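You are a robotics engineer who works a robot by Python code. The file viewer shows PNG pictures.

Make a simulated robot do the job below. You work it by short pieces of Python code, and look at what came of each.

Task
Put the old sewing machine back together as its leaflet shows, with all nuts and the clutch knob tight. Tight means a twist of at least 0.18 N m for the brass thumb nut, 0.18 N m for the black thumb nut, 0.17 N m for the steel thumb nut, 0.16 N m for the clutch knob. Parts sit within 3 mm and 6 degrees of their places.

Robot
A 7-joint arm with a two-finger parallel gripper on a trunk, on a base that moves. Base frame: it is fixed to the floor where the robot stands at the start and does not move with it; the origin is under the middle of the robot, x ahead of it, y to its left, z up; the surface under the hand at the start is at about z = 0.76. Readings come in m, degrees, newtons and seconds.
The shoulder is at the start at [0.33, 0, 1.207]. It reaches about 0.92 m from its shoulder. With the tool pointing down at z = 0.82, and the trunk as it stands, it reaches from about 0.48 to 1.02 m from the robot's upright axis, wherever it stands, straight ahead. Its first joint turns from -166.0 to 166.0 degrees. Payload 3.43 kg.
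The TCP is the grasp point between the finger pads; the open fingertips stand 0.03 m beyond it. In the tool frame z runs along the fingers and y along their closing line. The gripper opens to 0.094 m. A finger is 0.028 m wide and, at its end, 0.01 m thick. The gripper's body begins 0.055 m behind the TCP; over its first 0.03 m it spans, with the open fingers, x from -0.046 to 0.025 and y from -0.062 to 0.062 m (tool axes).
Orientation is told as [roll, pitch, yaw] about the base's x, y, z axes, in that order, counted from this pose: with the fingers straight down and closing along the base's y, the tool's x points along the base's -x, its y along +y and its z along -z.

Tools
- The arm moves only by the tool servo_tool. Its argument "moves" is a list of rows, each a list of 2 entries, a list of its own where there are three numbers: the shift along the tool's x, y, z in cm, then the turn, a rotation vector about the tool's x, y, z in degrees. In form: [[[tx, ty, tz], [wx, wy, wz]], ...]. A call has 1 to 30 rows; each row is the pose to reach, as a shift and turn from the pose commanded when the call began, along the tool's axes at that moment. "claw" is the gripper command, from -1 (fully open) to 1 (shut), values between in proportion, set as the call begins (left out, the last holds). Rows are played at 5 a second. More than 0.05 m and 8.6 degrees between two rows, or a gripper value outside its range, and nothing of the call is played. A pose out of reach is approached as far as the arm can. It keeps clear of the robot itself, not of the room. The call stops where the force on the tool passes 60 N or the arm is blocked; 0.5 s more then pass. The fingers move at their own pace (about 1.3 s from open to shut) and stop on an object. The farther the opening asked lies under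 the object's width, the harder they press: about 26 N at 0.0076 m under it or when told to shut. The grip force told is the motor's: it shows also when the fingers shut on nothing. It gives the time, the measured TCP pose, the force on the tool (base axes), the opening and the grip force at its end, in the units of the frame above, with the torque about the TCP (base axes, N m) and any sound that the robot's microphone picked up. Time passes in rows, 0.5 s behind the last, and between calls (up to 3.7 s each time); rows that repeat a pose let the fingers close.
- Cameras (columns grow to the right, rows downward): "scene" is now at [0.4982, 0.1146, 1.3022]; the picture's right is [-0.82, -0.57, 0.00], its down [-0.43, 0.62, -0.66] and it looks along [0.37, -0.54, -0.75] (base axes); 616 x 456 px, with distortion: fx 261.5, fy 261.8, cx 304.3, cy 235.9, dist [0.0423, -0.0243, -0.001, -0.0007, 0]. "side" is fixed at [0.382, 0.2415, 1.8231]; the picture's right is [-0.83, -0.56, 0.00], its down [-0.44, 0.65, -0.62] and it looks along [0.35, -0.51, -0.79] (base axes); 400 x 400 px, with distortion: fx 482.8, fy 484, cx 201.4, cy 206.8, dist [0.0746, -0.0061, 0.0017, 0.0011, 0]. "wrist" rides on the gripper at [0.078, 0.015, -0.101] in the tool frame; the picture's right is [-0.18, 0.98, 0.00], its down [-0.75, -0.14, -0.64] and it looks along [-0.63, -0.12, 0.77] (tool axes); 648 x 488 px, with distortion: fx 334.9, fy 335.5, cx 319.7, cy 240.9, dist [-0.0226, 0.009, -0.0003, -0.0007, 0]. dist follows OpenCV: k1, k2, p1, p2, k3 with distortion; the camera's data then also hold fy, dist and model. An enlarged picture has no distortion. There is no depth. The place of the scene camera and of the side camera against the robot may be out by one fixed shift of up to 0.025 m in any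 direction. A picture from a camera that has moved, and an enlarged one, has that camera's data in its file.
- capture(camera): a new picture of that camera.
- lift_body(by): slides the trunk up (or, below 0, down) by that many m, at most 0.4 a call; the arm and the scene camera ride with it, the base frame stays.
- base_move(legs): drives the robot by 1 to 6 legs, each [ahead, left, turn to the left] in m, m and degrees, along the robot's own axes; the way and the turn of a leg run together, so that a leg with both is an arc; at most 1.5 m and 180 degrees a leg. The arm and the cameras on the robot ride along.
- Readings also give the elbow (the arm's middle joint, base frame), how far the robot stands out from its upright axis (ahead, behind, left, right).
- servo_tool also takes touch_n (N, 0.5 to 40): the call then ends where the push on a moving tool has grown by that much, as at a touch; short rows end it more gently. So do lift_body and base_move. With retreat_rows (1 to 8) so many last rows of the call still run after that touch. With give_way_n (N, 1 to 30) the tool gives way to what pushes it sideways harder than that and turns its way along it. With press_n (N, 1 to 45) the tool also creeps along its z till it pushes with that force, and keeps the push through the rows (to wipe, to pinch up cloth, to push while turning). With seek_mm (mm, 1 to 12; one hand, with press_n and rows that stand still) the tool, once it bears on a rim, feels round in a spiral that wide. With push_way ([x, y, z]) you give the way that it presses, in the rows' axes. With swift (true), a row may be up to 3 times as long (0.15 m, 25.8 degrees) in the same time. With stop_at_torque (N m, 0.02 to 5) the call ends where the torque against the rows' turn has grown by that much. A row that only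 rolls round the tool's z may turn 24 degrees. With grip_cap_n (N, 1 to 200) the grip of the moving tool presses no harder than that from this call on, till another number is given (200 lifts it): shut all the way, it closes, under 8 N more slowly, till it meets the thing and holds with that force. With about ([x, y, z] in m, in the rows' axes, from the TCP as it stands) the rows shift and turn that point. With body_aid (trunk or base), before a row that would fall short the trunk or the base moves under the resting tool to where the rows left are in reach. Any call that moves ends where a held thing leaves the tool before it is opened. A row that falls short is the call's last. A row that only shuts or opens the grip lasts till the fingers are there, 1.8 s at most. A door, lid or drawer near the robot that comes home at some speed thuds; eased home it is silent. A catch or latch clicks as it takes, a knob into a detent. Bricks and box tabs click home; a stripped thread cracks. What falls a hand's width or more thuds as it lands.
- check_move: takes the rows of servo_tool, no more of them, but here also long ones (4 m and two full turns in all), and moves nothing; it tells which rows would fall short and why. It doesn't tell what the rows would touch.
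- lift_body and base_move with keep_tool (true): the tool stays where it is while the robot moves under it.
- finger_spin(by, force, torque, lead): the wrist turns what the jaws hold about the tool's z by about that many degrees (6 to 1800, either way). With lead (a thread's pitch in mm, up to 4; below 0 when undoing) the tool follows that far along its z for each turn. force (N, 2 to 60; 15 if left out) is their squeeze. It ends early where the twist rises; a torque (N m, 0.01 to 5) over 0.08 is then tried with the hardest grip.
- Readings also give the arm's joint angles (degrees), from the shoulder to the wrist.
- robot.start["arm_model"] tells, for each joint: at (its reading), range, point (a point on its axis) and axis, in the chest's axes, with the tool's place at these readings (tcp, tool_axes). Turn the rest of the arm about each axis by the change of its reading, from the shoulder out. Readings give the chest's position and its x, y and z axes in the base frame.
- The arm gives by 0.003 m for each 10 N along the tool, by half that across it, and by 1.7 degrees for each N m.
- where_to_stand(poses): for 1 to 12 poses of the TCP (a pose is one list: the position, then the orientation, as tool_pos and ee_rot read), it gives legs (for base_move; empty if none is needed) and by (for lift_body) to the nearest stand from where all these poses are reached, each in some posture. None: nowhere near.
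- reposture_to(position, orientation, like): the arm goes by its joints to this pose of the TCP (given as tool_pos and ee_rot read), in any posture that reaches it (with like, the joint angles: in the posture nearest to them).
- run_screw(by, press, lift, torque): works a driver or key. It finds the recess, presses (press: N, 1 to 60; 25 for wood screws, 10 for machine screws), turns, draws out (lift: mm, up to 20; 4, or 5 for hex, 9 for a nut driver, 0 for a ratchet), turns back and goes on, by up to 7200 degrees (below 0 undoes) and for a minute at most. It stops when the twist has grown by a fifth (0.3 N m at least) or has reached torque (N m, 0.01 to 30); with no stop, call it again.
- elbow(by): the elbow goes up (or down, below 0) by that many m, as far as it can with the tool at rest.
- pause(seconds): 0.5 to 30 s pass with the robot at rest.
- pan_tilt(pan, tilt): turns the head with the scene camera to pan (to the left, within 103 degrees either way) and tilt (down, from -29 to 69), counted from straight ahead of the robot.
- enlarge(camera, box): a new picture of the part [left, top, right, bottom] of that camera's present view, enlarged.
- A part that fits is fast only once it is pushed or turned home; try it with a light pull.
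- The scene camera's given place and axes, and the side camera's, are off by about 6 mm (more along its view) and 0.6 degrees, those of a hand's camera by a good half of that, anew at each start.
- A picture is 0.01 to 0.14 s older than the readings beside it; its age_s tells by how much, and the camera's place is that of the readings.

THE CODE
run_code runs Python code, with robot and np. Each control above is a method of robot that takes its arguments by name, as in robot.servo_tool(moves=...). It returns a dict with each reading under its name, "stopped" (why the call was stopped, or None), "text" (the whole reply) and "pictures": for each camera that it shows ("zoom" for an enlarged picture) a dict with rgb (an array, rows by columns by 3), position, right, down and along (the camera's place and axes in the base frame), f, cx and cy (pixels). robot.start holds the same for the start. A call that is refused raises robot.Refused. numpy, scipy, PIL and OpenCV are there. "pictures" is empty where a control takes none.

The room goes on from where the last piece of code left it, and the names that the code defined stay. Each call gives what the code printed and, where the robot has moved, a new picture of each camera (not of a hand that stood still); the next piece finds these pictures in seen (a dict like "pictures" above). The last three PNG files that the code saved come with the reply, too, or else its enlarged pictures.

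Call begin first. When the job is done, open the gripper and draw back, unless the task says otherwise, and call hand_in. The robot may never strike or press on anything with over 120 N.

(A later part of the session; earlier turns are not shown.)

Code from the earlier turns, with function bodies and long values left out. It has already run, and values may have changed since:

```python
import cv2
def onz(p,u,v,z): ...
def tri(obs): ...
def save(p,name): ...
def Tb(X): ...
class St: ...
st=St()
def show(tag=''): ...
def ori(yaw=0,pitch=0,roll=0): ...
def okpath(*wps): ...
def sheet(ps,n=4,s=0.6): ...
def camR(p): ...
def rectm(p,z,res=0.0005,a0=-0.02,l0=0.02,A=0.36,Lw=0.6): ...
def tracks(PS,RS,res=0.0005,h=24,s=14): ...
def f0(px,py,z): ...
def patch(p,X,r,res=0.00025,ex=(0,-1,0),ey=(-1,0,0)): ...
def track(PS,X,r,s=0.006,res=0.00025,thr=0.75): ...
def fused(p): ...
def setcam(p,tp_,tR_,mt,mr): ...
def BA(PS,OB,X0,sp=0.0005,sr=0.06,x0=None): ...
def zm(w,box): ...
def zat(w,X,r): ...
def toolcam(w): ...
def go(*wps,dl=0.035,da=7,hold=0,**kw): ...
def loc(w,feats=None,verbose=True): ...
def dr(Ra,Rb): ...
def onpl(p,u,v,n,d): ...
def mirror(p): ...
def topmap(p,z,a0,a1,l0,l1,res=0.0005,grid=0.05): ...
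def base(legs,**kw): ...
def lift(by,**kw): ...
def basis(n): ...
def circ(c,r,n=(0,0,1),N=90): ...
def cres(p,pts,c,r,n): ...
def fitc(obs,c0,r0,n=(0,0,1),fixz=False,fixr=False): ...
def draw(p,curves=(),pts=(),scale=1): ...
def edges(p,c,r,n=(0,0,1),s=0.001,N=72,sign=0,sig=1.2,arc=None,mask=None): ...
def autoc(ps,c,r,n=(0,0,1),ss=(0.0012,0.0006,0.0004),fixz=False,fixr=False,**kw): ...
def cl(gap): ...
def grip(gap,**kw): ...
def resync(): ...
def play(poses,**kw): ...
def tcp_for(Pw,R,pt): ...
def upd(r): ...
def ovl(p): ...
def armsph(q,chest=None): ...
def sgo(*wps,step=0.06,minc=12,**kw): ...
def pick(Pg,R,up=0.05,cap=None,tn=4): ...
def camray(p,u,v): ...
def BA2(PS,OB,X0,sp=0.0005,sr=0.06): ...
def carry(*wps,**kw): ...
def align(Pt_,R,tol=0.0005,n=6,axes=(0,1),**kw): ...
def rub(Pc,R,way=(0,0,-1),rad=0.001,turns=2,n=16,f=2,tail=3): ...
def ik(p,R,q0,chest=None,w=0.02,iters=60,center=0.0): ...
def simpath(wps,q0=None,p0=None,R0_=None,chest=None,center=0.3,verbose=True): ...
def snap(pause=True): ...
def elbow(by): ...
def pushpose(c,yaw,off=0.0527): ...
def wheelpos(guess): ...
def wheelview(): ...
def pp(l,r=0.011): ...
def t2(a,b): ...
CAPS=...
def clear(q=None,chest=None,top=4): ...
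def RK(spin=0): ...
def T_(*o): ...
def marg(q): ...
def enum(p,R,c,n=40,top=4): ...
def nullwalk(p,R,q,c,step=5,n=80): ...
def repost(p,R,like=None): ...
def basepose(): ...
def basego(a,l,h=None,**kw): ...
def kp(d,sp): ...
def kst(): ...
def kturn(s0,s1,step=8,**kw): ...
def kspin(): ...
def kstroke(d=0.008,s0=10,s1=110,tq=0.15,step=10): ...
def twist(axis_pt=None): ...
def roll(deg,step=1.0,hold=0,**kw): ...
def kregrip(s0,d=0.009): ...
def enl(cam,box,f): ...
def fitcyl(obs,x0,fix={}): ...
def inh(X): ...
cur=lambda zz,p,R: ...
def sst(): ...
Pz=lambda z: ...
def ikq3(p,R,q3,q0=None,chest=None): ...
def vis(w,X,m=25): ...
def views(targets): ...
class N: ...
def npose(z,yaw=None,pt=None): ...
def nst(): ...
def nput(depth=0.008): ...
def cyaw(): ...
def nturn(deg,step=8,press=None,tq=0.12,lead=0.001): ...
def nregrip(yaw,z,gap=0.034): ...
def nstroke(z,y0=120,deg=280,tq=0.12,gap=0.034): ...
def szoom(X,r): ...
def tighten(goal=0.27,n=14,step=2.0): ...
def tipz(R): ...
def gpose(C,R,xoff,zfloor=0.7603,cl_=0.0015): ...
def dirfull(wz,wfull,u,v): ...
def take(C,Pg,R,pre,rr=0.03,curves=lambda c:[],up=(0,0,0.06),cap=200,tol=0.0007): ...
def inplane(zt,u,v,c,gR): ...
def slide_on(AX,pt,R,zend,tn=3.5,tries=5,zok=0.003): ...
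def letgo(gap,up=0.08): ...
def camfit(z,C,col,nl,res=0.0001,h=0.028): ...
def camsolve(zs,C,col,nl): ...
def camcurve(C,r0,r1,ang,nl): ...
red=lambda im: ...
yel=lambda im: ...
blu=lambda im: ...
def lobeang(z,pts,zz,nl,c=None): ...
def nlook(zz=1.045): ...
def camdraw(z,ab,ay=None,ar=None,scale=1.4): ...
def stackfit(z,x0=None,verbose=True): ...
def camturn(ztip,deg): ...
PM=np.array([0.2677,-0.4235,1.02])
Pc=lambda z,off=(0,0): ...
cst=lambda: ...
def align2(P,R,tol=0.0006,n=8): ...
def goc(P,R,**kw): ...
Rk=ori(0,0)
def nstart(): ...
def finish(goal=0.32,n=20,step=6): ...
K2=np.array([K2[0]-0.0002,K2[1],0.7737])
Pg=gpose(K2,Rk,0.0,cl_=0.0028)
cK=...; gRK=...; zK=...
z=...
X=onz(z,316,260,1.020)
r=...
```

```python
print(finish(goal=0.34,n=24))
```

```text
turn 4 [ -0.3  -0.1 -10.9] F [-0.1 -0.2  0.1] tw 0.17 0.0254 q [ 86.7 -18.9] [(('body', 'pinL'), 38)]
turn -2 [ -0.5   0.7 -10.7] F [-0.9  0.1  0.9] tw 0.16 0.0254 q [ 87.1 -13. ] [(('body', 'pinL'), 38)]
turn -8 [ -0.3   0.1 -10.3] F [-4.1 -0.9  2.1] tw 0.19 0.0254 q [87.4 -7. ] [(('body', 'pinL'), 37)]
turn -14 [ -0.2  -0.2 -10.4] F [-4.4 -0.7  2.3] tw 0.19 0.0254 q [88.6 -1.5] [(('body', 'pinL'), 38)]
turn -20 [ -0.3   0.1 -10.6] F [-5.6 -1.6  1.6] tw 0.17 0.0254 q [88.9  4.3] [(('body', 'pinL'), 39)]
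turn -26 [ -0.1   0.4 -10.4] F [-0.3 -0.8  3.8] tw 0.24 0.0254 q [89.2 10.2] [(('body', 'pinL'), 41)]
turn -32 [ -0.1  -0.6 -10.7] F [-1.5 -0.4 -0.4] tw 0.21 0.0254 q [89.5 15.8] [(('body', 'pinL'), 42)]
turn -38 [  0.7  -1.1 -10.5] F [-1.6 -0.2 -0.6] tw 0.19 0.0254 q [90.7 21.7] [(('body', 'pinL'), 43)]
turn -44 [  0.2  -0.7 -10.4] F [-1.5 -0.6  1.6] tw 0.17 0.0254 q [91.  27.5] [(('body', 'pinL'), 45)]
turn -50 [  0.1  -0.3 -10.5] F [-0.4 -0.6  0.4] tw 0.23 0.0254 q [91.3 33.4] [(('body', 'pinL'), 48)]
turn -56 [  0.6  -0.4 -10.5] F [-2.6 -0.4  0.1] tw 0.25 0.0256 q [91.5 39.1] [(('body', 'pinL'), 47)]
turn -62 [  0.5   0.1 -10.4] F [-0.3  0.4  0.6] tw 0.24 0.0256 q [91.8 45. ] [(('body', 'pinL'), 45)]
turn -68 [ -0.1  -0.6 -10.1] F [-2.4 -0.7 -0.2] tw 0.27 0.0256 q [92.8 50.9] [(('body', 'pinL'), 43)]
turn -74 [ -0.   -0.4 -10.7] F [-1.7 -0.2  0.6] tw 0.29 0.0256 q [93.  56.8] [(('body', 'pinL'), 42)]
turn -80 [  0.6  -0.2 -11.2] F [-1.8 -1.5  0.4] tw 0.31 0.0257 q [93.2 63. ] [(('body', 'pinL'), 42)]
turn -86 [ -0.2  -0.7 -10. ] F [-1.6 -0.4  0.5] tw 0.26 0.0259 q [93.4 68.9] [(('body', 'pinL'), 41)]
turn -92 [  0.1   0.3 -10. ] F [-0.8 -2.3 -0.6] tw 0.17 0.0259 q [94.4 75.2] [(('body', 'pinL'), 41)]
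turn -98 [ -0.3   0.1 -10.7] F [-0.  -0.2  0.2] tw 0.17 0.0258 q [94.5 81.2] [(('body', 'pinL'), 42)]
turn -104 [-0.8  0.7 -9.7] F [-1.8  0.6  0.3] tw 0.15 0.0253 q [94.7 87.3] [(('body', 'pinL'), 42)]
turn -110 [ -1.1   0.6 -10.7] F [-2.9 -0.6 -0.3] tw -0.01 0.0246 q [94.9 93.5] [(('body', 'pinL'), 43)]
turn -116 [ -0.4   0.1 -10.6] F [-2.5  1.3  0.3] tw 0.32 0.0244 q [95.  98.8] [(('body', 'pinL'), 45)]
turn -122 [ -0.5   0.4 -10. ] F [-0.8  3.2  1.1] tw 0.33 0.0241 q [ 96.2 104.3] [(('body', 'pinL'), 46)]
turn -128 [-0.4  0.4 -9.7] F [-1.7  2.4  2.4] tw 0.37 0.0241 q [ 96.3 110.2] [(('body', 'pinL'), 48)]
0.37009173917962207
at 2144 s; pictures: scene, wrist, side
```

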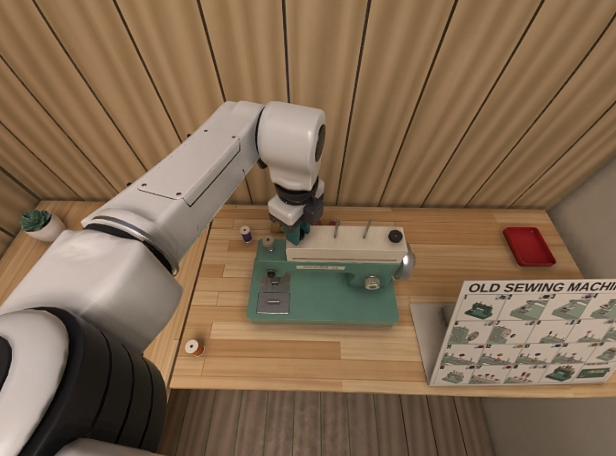

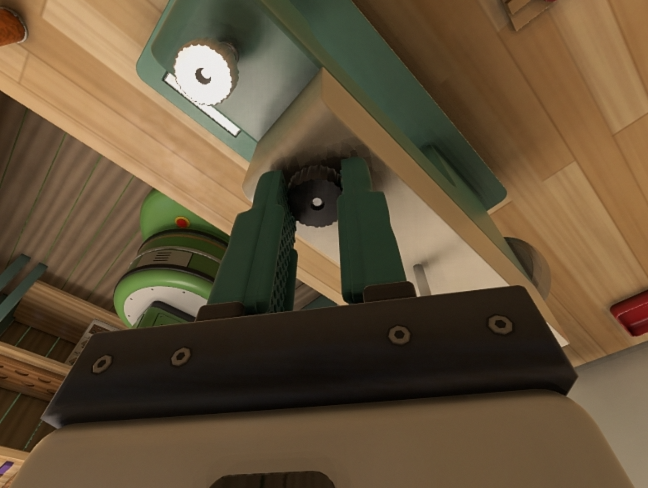

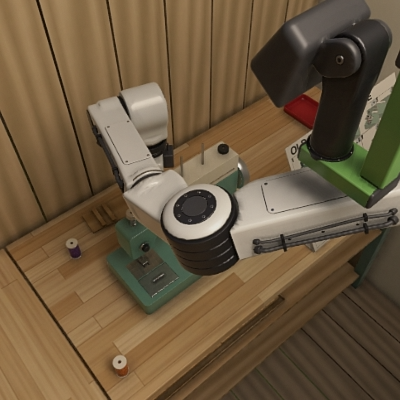

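```python
grip(0.038);st.filt=True;st.k=1
go(npose(1.025),dl=0.005);go(npose(1.09))
N.ax=np.array([0.2662,-0.5225,1.020]);N.yaw=-8
carry(npose(1.09),minc=25);go(npose(1.035),dl=0.015);align(*npose(1.03),tol=0.0008);go(npose(1.0098),dl=0.005,touch_n=4)
nregrip(-8,1.0095,gap=0.036)
print(finish(goal=0.33,n=5,step=5))
grip(0.038);st.filt=True;st.k=1
go(npose(1.025),dl=0.005);go(npose(1.09))
save(szoom([PM[0],PM[1],0.99],0.12)['rgb'],'a.png')
```

```text
[(('body', 'pinR'), 108), (('body', 'pinL'), 131), (('flange', 'pinR'), 142), (('body', 'postR'), 155)]
align 3 [0.5 0.5 0.9]
regrip 0 [-0.3  0.4 -9.6] [ -0.1   0.4 -10. ] 0.0243 [-0.5 -1.1 -0.5] -0.0 [(('body', 'pinR'), 33)]
turn -13 [-0.4  0.7 -9.3] F [2.8 1.  0.3] tw 0.39 0.0243 q [ 91.3 -29.6] [(('body', 'pinR'), 33)]
0.3901657229407764
at 2163 s; pictures: scene, wrist, side, a.png
```

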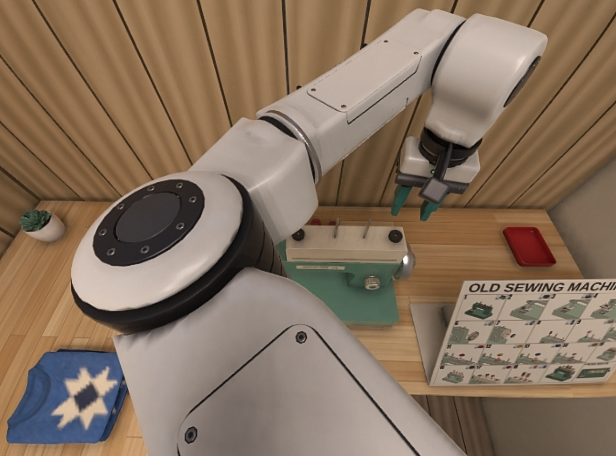

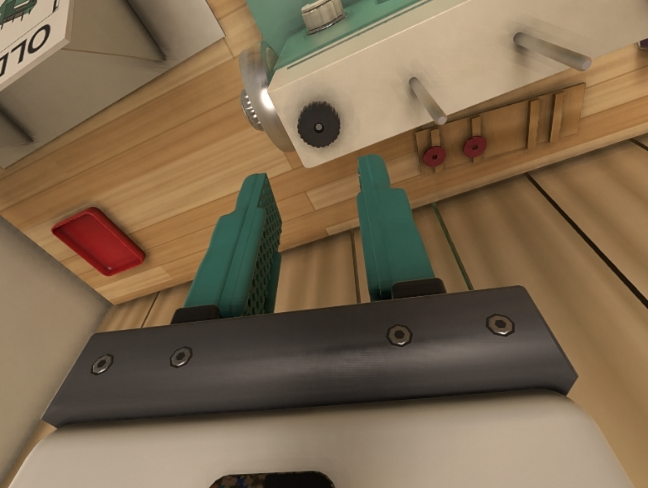

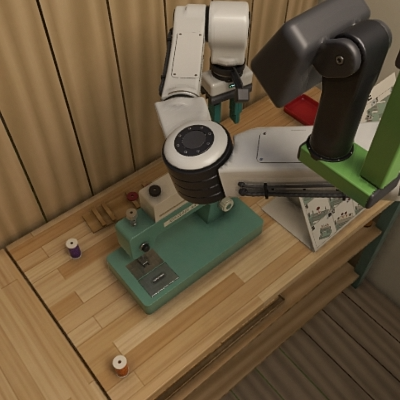

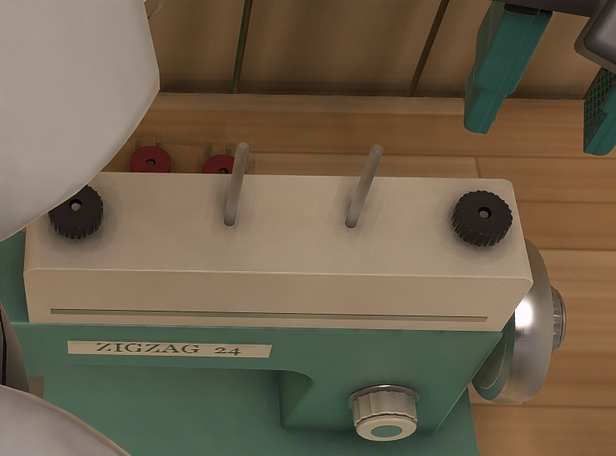

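```python
CAPS['postL']=(np.array([0.2682,-0.324,1.0]),np.array([0.2682,-0.324,1.012]),0.014)
CAPS['postR']=(np.array([0.2665,-0.5225,1.0]),np.array([0.2665,-0.5225,1.012]),0.014)
F1=np.array([0.462,-0.372,0.778]);F2=np.array([0.455,-0.428,0.778])
for ch in ([-0.05,-0.45,1.39],[-0.05,-0.55,1.39],[-0.05,-0.65,1.39],[-0.05,-0.6,1.35]):
 ch=np.array(ch)
 for lean in (0,6):
  for q3 in (120,140):
    o=[]
    for F in (F1,F2):
        R=ori(0,lean);q,c=ikq3(tcp_for(F,R,[0,0,0.024]),R,q3,[-45,68,120,50,-90,-45,-10],ch)
        cl3=[x for x in clear(q,ch,top=8) if x[0][0]!='body'][:2];o.append((int(q[3]),round(c,2),cl3))
    print(ch[1:],lean,q3,o)
```

```text
[-0.45  1.39] 0 120 [(48, np.float64(0.0), [(('fore', 'wall'), 25), (('wrist', 'wall'), 26)]), (52, np.float64(0.0), [(('fore', 'wall'), 20), (('wrist', 'wall'), 23)])]
[-0.45  1.39] 0 140 [(49, np.float64(0.0), [(('fore', 'wall'), 28), (('wrist', 'wall'), 28)]), (52, np.float64(0.0), [(('fore', 'wall'), 22), (('wrist', 'wall'), 24)])]
[-0.45  1.39] 6 120 [(55, np.float64(0.0), [(('cam', 'arm'), 29), (('fore', 'wall'), 40)]), (59, np.float64(0.0), [(('cam', 'arm'), 22), (('fore', 'wall'), 35)])]
[-0.45  1.39] 6 140 [(55, np.float64(0.0), [(('cam', 'arm'), 29), (('fore', 'wall'), 41)]), (58, np.float64(0.0), [(('cam', 'arm'), 22), (('fore', 'wall'), 34)])]
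[-0.55  1.39] 0 120 [(39, np.float64(0.0), [(('cam', 'arm'), 43), (('wrist', 'wall'), 46)]), (47, np.float64(0.0), [(('cam', 'arm'), 36), (('fore', 'wall'), 39)])]
[-0.55  1.39] 0 140 [(40, np.float64(0.0), [(('cam', 'arm'), 43), (('wrist', 'wall'), 46)]), (48, np.float64(0.0), [(('cam', 'arm'), 36), (('wrist', 'wall'), 42)])]
[-0.55  1.39] 6 120 [(47, np.float64(0.0), [(('cam', 'arm'), 29), (('cam', 'cover'), 49)]), (54, np.float64(0.0), [(('cam', 'arm'), 22), (('cam', 'cover'), 43)])]
[-0.55  1.39] 6 140 [(48, np.float64(0.0), [(('cam', 'arm'), 29), (('cam', 'cover'), 49)]), (54, np.float64(0.0), [(('cam', 'arm'), 22), (('cam', 'cover'), 43)])]
[-0.65  1.39] 0 120 [(16, np.float64(0.0), [(('fore0', 'pinL'), 10), (('fore', 'pinL'), 27)]), (35, np.float64(0.0), [(('fore0', 'pinL'), 17), (('fore', 'pinL'), 34)])]
[-0.65  1.39] 0 140 [(18, np.float64(0.0), [(('fore0', 'pinL'), 22), (('fore', 'pinL'), 35)]), (36, np.float64(0.0), [(('cam', 'arm'), 36), (('fore0', 'pinL'), 40)])]
[-0.65  1.39] 6 120 [(30, np.float64(0.0), [(('fore', 'cover'), 22), (('fore0', 'pinL'), 23)]), (43, np.float64(0.0), [(('fore0', 'pinL'), 22), (('cam', 'arm'), 22)])]
[-0.65  1.39] 6 140 [(32, np.float64(0.0), [(('cam', 'arm'), 29), (('fore', 'cover'), 30)]), (44, np.float64(0.0), [(('cam', 'arm'), 22), (('cam', 'cover'), 43)])]
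[-0.6   1.35] 0 120 [(42, np.float64(0.0), [(('cam', 'arm'), 43), (('fore0', 'pinL'), 45)]), (52, np.float64(0.0), [(('fore0', 'pinL'), 33), (('cam', 'arm'), 36)])]
[-0.6   1.35] 0 140 [(44, np.float64(0.0), [(('cam', 'arm'), 43), (('wrist', 'wall'), 45)]), (53, np.float64(0.0), [(('cam', 'arm'), 36), (('wrist', 'wall'), 46)])]
[-0.6   1.35] 6 120 [(50, np.float64(0.0), [(('cam', 'arm'), 29), (('fore', 'cover'), 40)]), (58, np.float64(0.0), [(('cam', 'arm'), 22), (('fore0', 'pinL'), 39)])]
[-0.6   1.35] 6 140 [(51, np.float64(0.0), [(('cam', 'arm'), 29), (('cam', 'cover'), 49)]), (59, np.float64(0.0), [(('cam', 'arm'), 22), (('cam', 'cover'), 43)])]
at 2163 s; pictures: none, as the robot has not moved
```

```python
carry(([0.19,-0.40,1.15],ori(0,0)),minc=30)
basego(-0.385,-0.565,0);lift(1.382-Tb(st.r['chest position'])[2]);print(clear())
FT={'f1':(F1,0.022),'f2':(F2,0.022)};FV=[]
ok=carry(([0.42,-0.40,1.10],ori(-60,0)),minc=30)
for P,yaw in (([0.435,-0.385,0.96],-80),([0.445,-0.40,0.88],-80),([0.455,-0.40,0.87],0)):
    if not (ok and sgo((P,ori(yaw,0)),minc=30,step=0.07)): break
    if st.q[2]<125: elbow(0.05)
    FV.append(views(FT));print(clear())
show()
save(np.vstack([np.hstack([d[k]['rgb'] if k in d else np.zeros((488,648,3),np.uint8) for d in FV]) for k in ('f1','f2')]),'a.png')
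```

```text
[(('body', 'pinL'), 139), (('body', 'pinR'), 148), (('flange', 'pinL'), 173), (('flange', 'pinR'), 180)]
chest [-0.0584 -0.5625  1.3949] [0.1433, -0.3392, -14.3] None
axis (array([-0.3896, -0.5663]), 0.7999999999999989)
chest [-0.0591 -0.5632  1.3841] None
[(('fore', 'wall'), 112), (('wrist', 'wall'), 116), (('body', 'pinL'), 141), (('body', 'pinR'), 141)]
[(('fore', 'wall'), 58), (('wrist', 'wall'), 60), (('body', 'wall'), 75), (('flange', 'wall'), 89)]
[(('fore', 'wall'), 56), (('wrist', 'wall'), 57), (('body', 'wall'), 58), (('flange', 'wall'), 77)]
elbow [ 0.1556 -0.2712  1.3026] [-58.4  79.8 112.7  73.6 -85.9 -65.3  62.4] None [-1.9  0.2 -0.2]
['w', 'f1', 'f2']
[(('fore', 'wall'), 54), (('wrist', 'wall'), 55), (('body', 'wall'), 59), (('body', 'cover'), 78)]
[(('fore', 'wall'), 46), (('body', 'wall'), 47), (('wrist', 'wall'), 47), (('flange', 'wall'), 65)]
elbow [ 0.2064 -0.3177  1.2969] [ -46.8   79.9  131.9   61.2 -102.5  -48.5   67.1] None [0.9 1.8 0.3]
['w', 'f1', 'f2']
[(('body', 'wall'), 47), (('fore', 'wall'), 49), (('wrist', 'wall'), 49), (('flange', 'wall'), 66)]
[(('wrist', 'wall'), 37), (('fore', 'wall'), 37), (('cam', 'cover'), 44), (('cam', 'arm'), 47)]
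elbow [ 0.236  -0.3421  1.3142] [ -39.7   84.2  146.3   58.8 -121.8  -40.6   -6.3] None [ 1.3 -0.2  0.3]
['w', 'f1', 'f2']
[(('wrist', 'wall'), 44), (('cam', 'cover'), 44), (('fore', 'wall'), 45), (('cam', 'arm'), 47)]
 p [ 0.4569 -0.4005  0.8693] e [ 0.   0.2 -0.4] F [ 0.1 -0.5  0. ] M [ 0.01 -0.04 -0.02] gap 0.0384 grip 0.0 q [-39.7, 84.2, 146.2, 58.8, -121.7, -40.7, -6.3] stop: None
at 2186 s; pictures: scene, wrist, side, a.png
```

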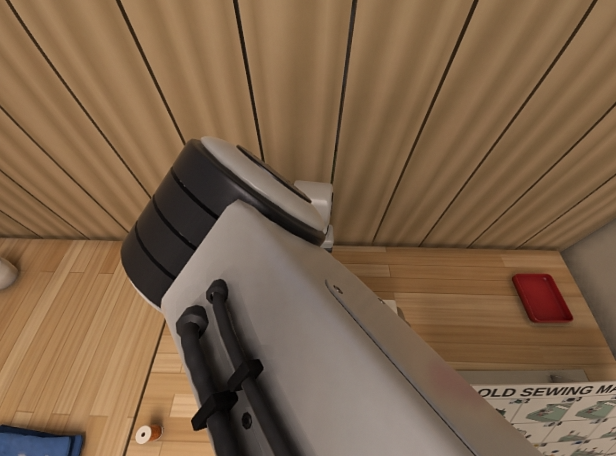

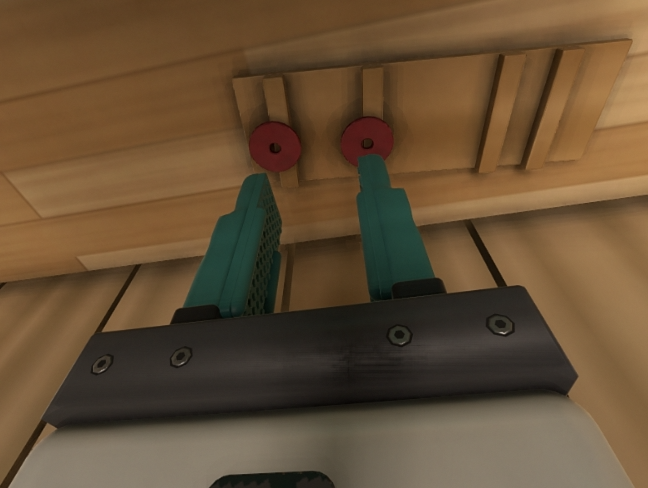

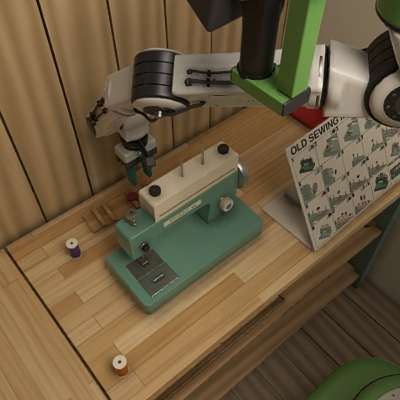

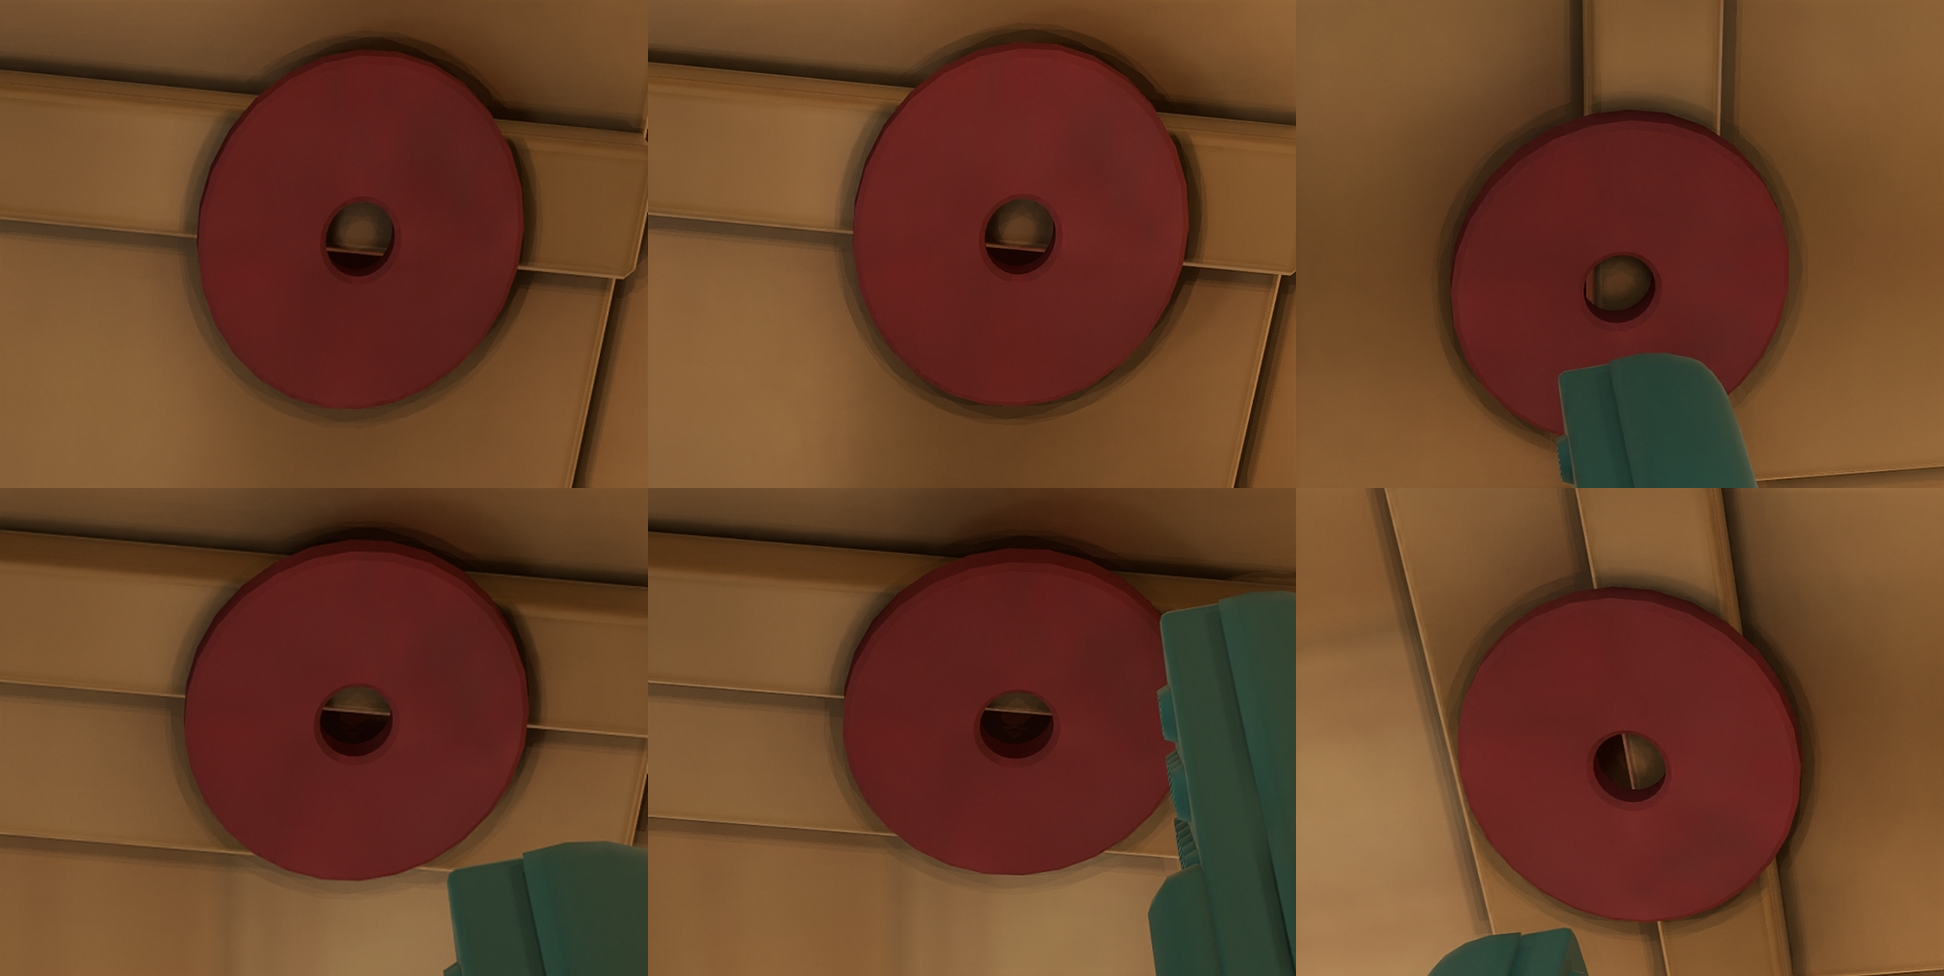

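```python
F1,e=tri([(FV[0]['f1'],360,240),(FV[1]['f1'],373,238),(FV[2]['f1'],327,291)]);print(F1,e)
F2,e=tri([(FV[0]['f2'],356,235),(FV[1]['f2'],369,239),(FV[2]['f2'],333,282)]);print(F2,e)
print([np.linalg.norm(onz(FV[2]['f2'],*uv,F2[2])-F2).round(4) for uv in [(162,265),(505,282),(345,432)]])
X,e=tri([(FV[0]['f1'],622,277),(FV[1]['f1'],1282-648,274)]);print('batten corner',X,e)
save(np.hstack([topmap(FV[i]['w'],F1[2]-0.003,0.40,0.50,-0.46,-0.34,res=0.0002,grid=0.02) for i in (1,2)]),'a.png')
save(np.hstack([draw(FV[2][k],[circ(F,0.015),circ(F-[0,0,0.003],0.015)]) for k,F in (('f1',F1),('f2',F2))]),'b.png')
```

```text
[ 0.4661 -0.3718  0.7777] [0.8, 0.5, 0.5]
[ 0.4586 -0.428   0.7774] [0.7, 0.5, 0.5]
[np.float64(0.0161), np.float64(0.0158), np.float64(0.0161)]
batten corner [ 0.4928 -0.3765  0.7727] [0.3, 0.3]
at 2186 s; pictures: a.png, b.png
```

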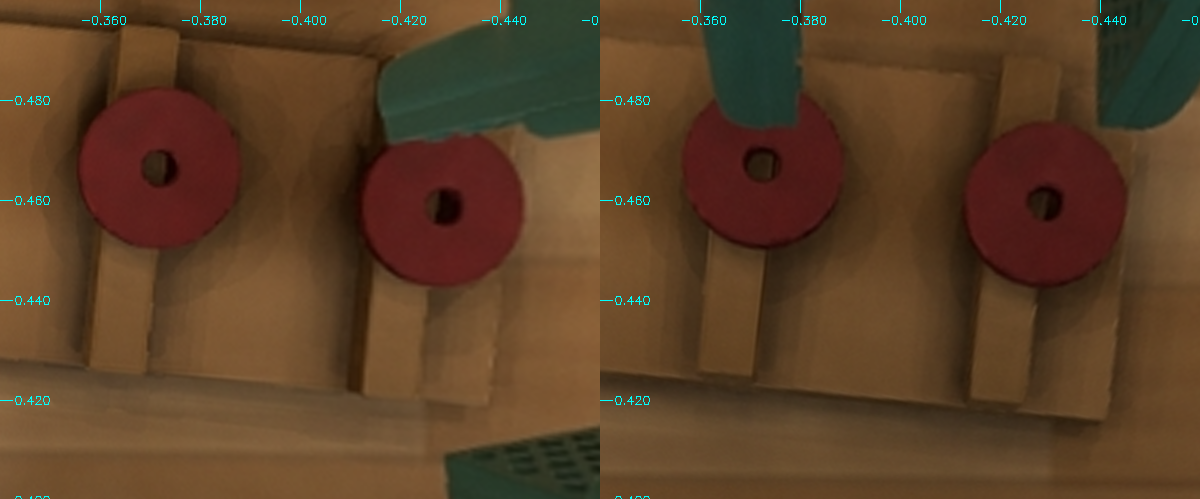

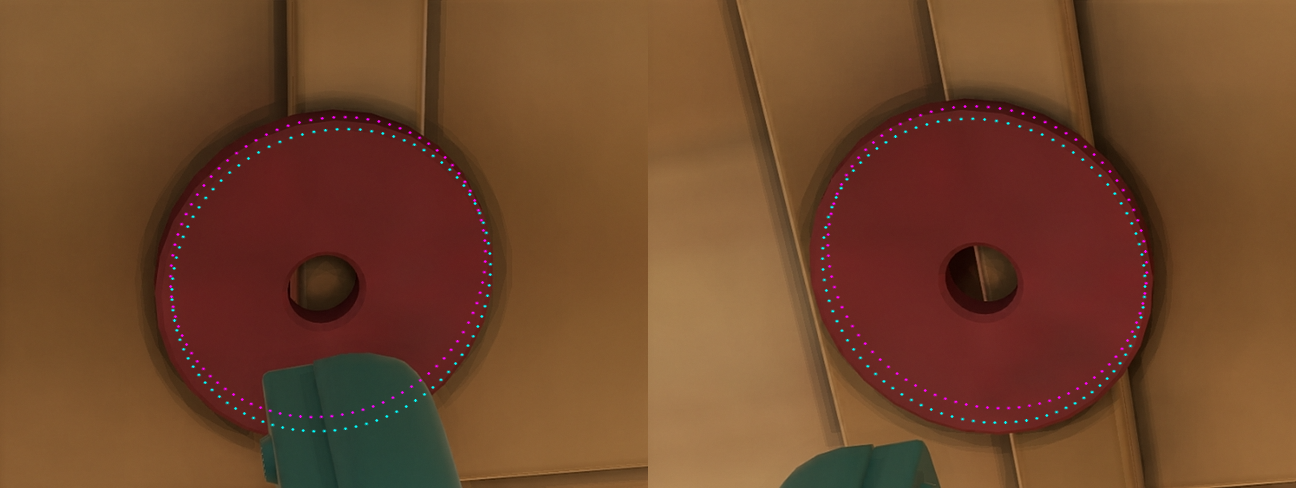

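```python
F1=np.array([0.4664,-0.3721,0.7775]);F2=np.array([0.4589,-0.4283,0.7775]);Rf=ori(0,0)
grip(0.044)
Pg=np.array([F1[0]-0.001,F1[1]-0.0002,0.8025])
if sgo((Pg+[0,0,0.025],Rf),minc=28):
    cF,gRF,zF=take(F1,Pg,Rf,0.038,rr=0.025,curves=lambda c:[circ(c,0.0036),circ(c,0.016)],up=(-0.005,0,0.06),cap=10,tol=0.0006)
```

```text
[(('body', 'wall'), 39), (('wrist', 'wall'), 41), (('flange', 'wall'), 43), (('fore', 'wall'), 46)]
align 5 [ 0.1  0.9 -0.2]
at [1.1 0.4 0. ] [0.  0.  0.1] [(('body', 'wall'), 40), (('wrist', 'wall'), 41)]
grip p [ 0.4671 -0.3722  0.802 ] e [-0.1  0.1 -0.1] F [-0.3  0.1  1.6] M [-0.   -0.02 -0.01] gap 0.0313 grip 9.9 q [-41.5, 65.8, 125.0, 35.1, -104.6, -50.5, 4.7] stop: None 
up p [ 0.46   -0.3708  0.8715] e [-0.1  0.1 -0.1] F [-0.1 -0.2 -0.3] M [-0.01  0.01 -0.03] gap 0.0312 grip 9.1 q [-48.3, 75.6, 125.1, 53.3, -99.7, -53.4, -5.6] stop: None 
in hand [ 0.0004 -0.0002  0.0251]
at 2198 s; pictures: scene, wrist, side, a.png
```

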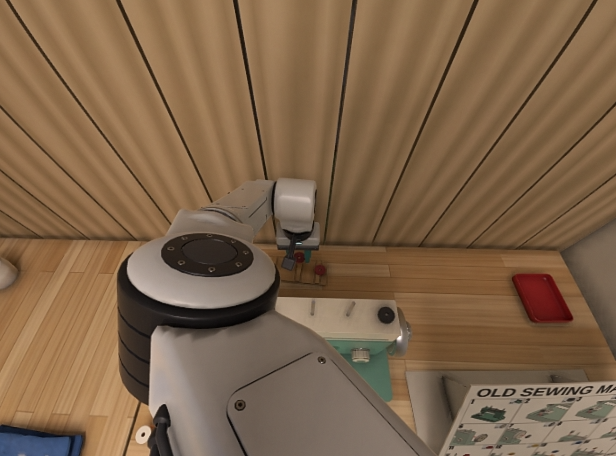

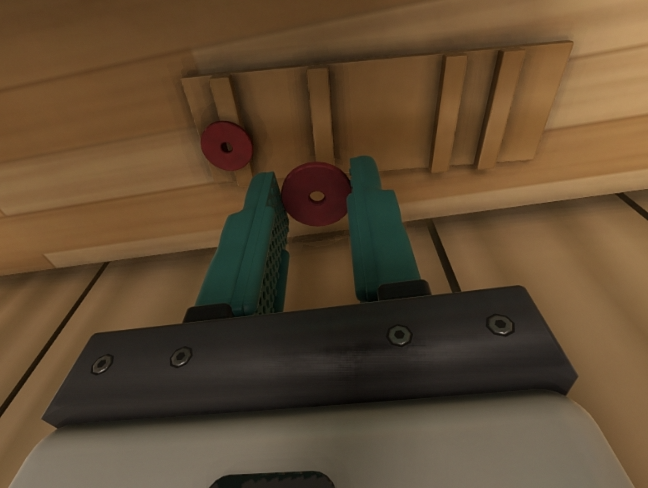

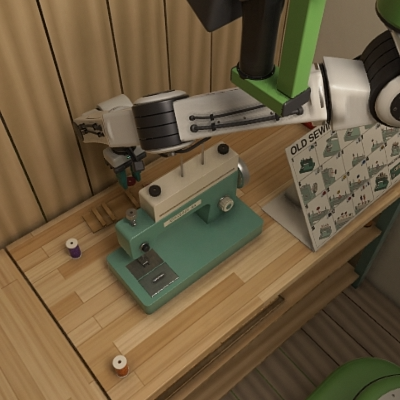

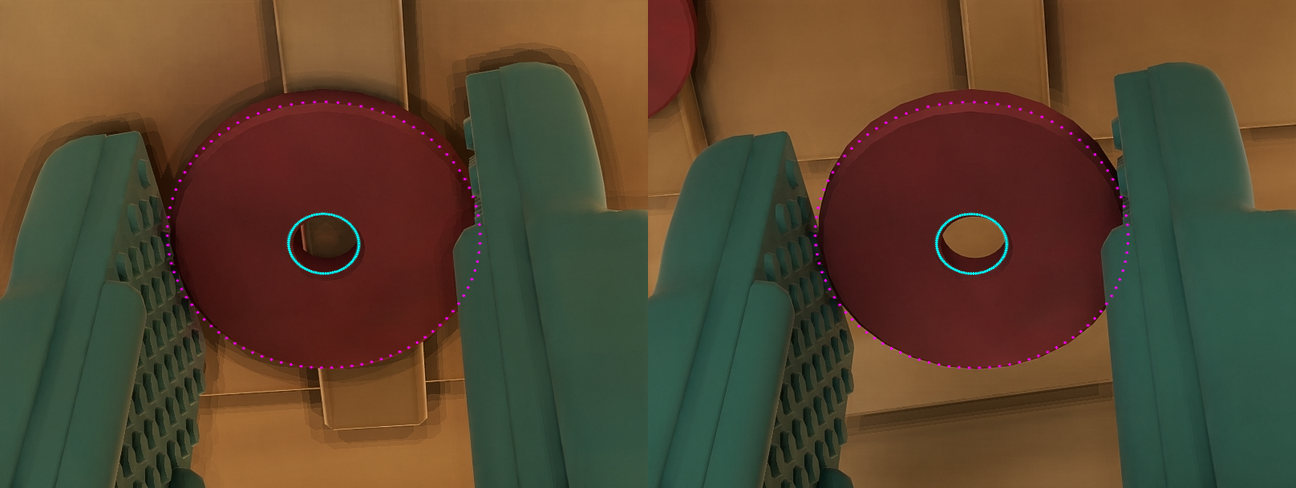

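```python
cf=inplane(zF,326,245,cF,gRF);cfb=cf+[0,0,0.003];print(cfb)
PT2={'l':([0.268,-0.400,1.066],0.013),'r':([0.2675,-0.459,1.066],0.013)};QV=[]
ok=sgo(([0.445,-0.38,0.97],Rf),([0.42,-0.39,1.13],Rf),step=0.08,minc=28)
for P,yaw in (([0.30,-0.43,1.135],-75),([0.272,-0.43,1.125],-5)):
    if not (ok and carry((P,ori(yaw,0)),minc=28)): break
    QV.append(views(PT2))
show()
save(np.vstack([np.hstack([d[k]['rgb'] if k in d else np.zeros((488,648,3),np.uint8) for d in QV]) for k in ('l','r')]),'a.png')
```

```text
[0.0002 0.     0.0281]
[(('fore', 'wall'), 63), (('wrist', 'wall'), 64), (('body', 'wall'), 88), (('flange', 'wall'), 93)]
[(('body', 'pinR'), 117), (('body', 'pinL'), 122), (('flange', 'pinR'), 147), (('flange', 'pinL'), 148)]
['w', 'l', 'r']
[(('body', 'pinR'), 106), (('body', 'pinL'), 107), (('flange', 'pinR'), 134), (('flange', 'pinL'), 135)]
['w', 'l', 'r']
 p [ 0.272  -0.4301  1.1253] e [ 0.3 -0.1 -5.2] F [-0.3  0.2 -0.3] M [ 0.02 -0.03 -0.01] gap 0.0312 grip 9.2 q [-81.4, 76.0, 88.6, 120.2, -78.3, -98.3, -31.9] stop: None
at 2212 s; pictures: scene, wrist, side, a.png
```

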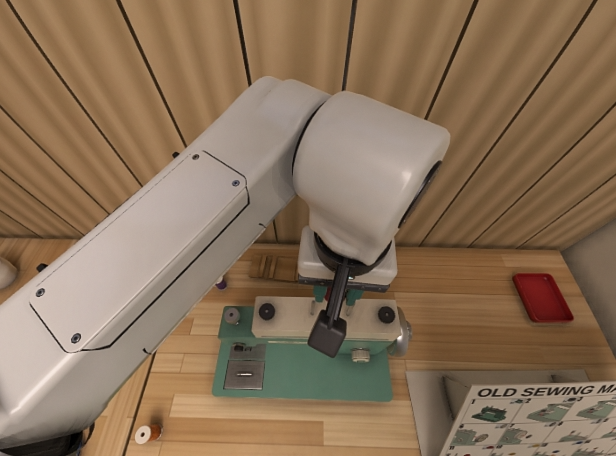

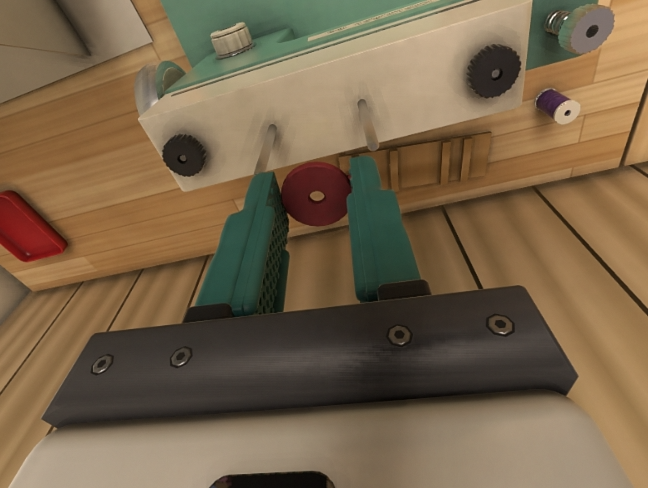

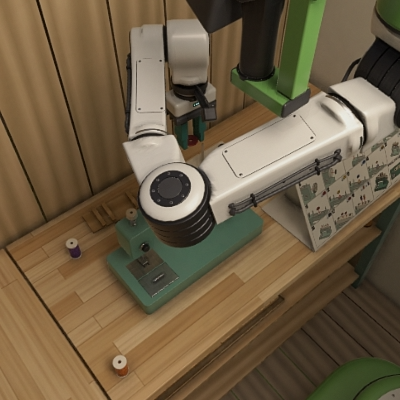

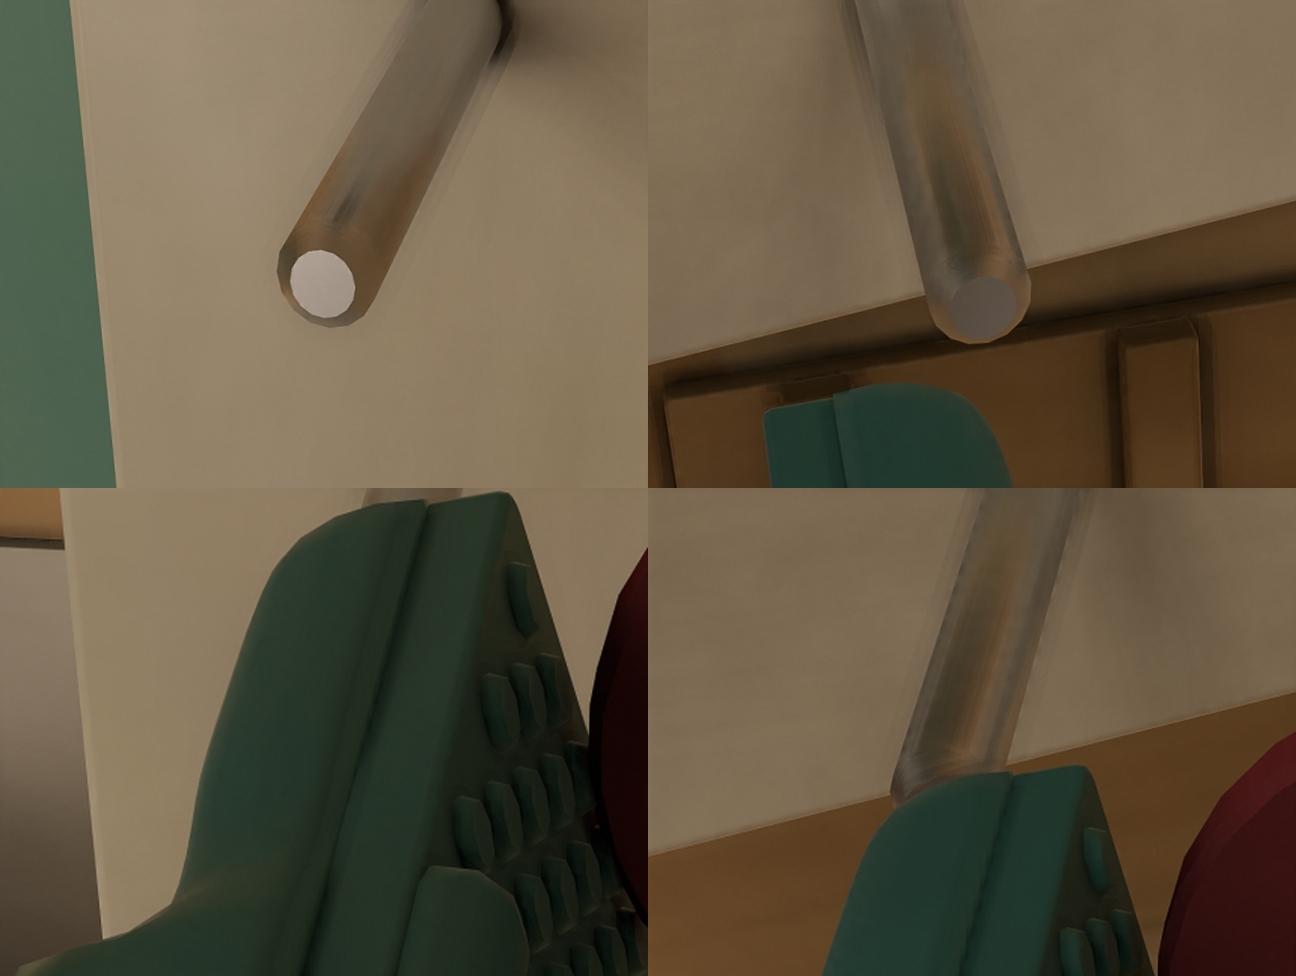

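```python
PINL,e=tri([(QV[0]['l'],323,284),(QV[1]['l'],335,307)]);print(PINL,e)
Rfp=gRF.copy()
go((tcp_for(PINL+[0,0,0.022],Rfp,cfb),Rfp))
w=snap();z=zat(w,PINL-[0,0,0.004],0.018);i0=draw(z,[circ(PINL,0.0016)])
slide_on(PINL,cfb,Rfp,1.0105,tn=2.5,tries=4);print(clear())
w=snap();save(np.hstack([i0,zat(w,st.fp+st.fR@cf,0.028)['rgb']]),'a.png')
```

```text
[ 0.2689 -0.4002  1.0721] [0.0, 0.0]
align 4 [-0.5 -0.   0. ]
STOPPED stopped in row 8: the force on the tool changed by as much a
[  -0.5    0.4 1063.5] F [-1.4 -1.1 -0.4] M [-0.02  0.03 -0.02]
STOPPED stopped in row 19: the force on the tool changed by as much 
[  -0.     0.1 1029.4] F [-0.5 -1.  -0.3] M [-0.    0.01  0.  ]
STOPPED stopped in row 2: the force on the tool changed by as much a
[  -0.    -0.  1029.4] F [-0.3 -0.9  0. ] M [ 0.01 -0.02 -0.02]
STOPPED stopped in row 3: the force on the tool changed by as much a
[   0.1    0.4 1027.2] F [-1.1 -0.6 -0.1] M [-0.    0.05  0.03]
[(('body', 'pinL'), 39), (('body', 'pinR'), 42), (('flange', 'pinL'), 65), (('flange', 'pinR'), 78)]
at 2224 s; pictures: scene, wrist, side, a.png
```

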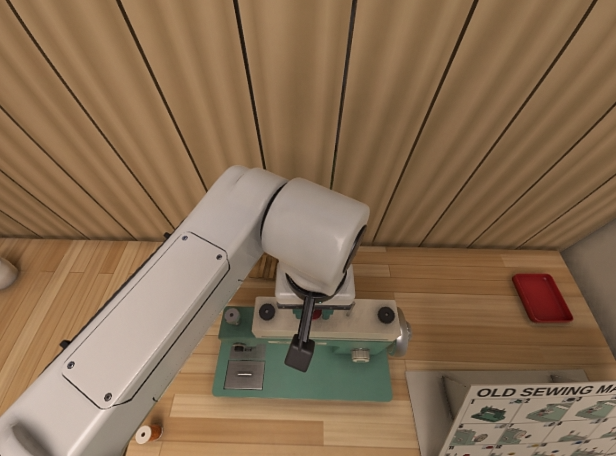

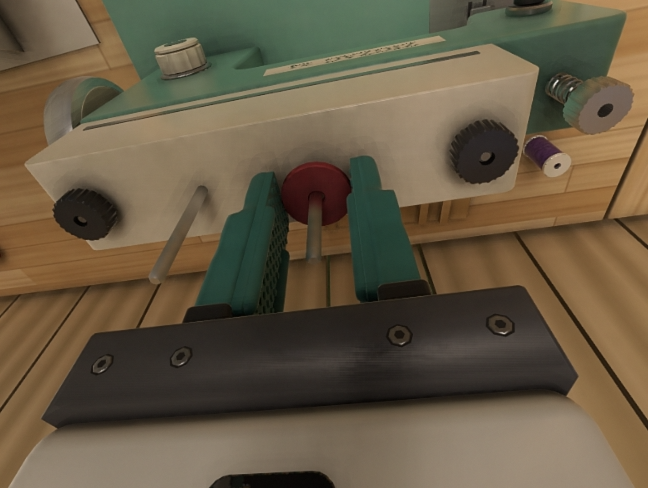

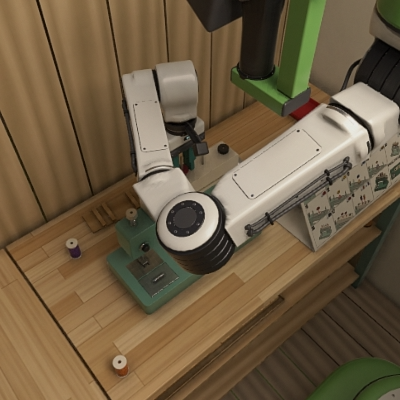

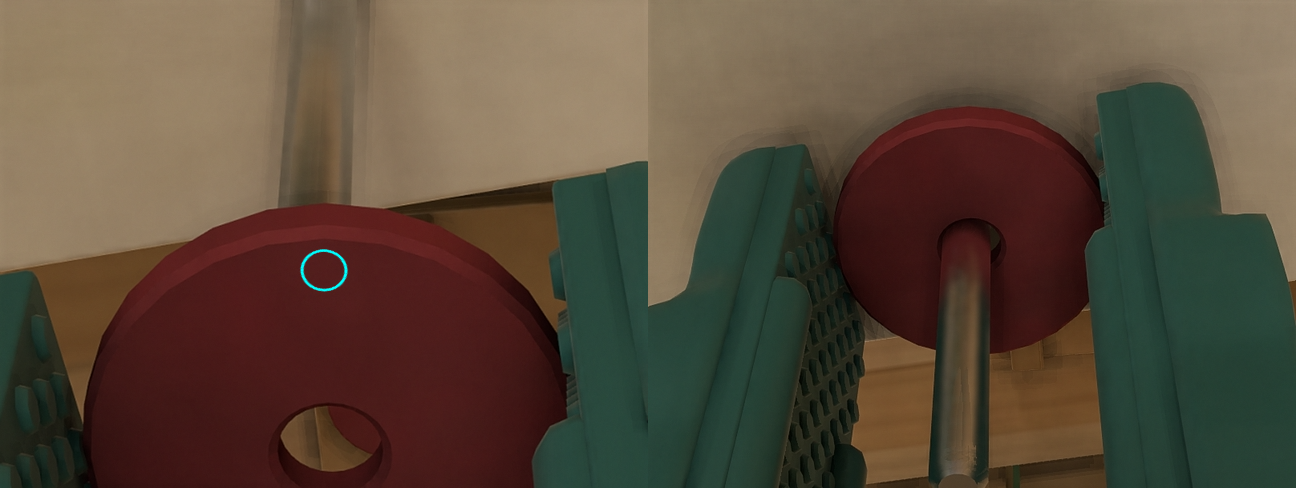

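```python
PINL=PINL+[-0.0003,-0.0006,0]
for i in range(3):
    r=go((tcp_for([PINL[0],PINL[1],1.009],Rfp,cfb),Rfp),dl=0.002,touch_n=3.5);zz=(st.fp+st.fR@cfb)[2];print(round(zz,4),st.F.round(1))
    if zz<1.014: break
if zz<1.014:
    letgo(0.044,0.085)
    w=snap();d=views(PT2);save(np.hstack([d['r']['rgb'],szoom([0.268,-0.43,1.02],0.05)['rgb'].repeat(1,0)[:488] if False else cv2.resize(szoom([0.268,-0.43,1.02],0.05)['rgb'],(648,488))]),'a.png')
```

```text
1.01 [-1.1  1.4  0.3]
['w', 'l', 'r']
at 2231 s; pictures: scene, wrist, side, a.png
```

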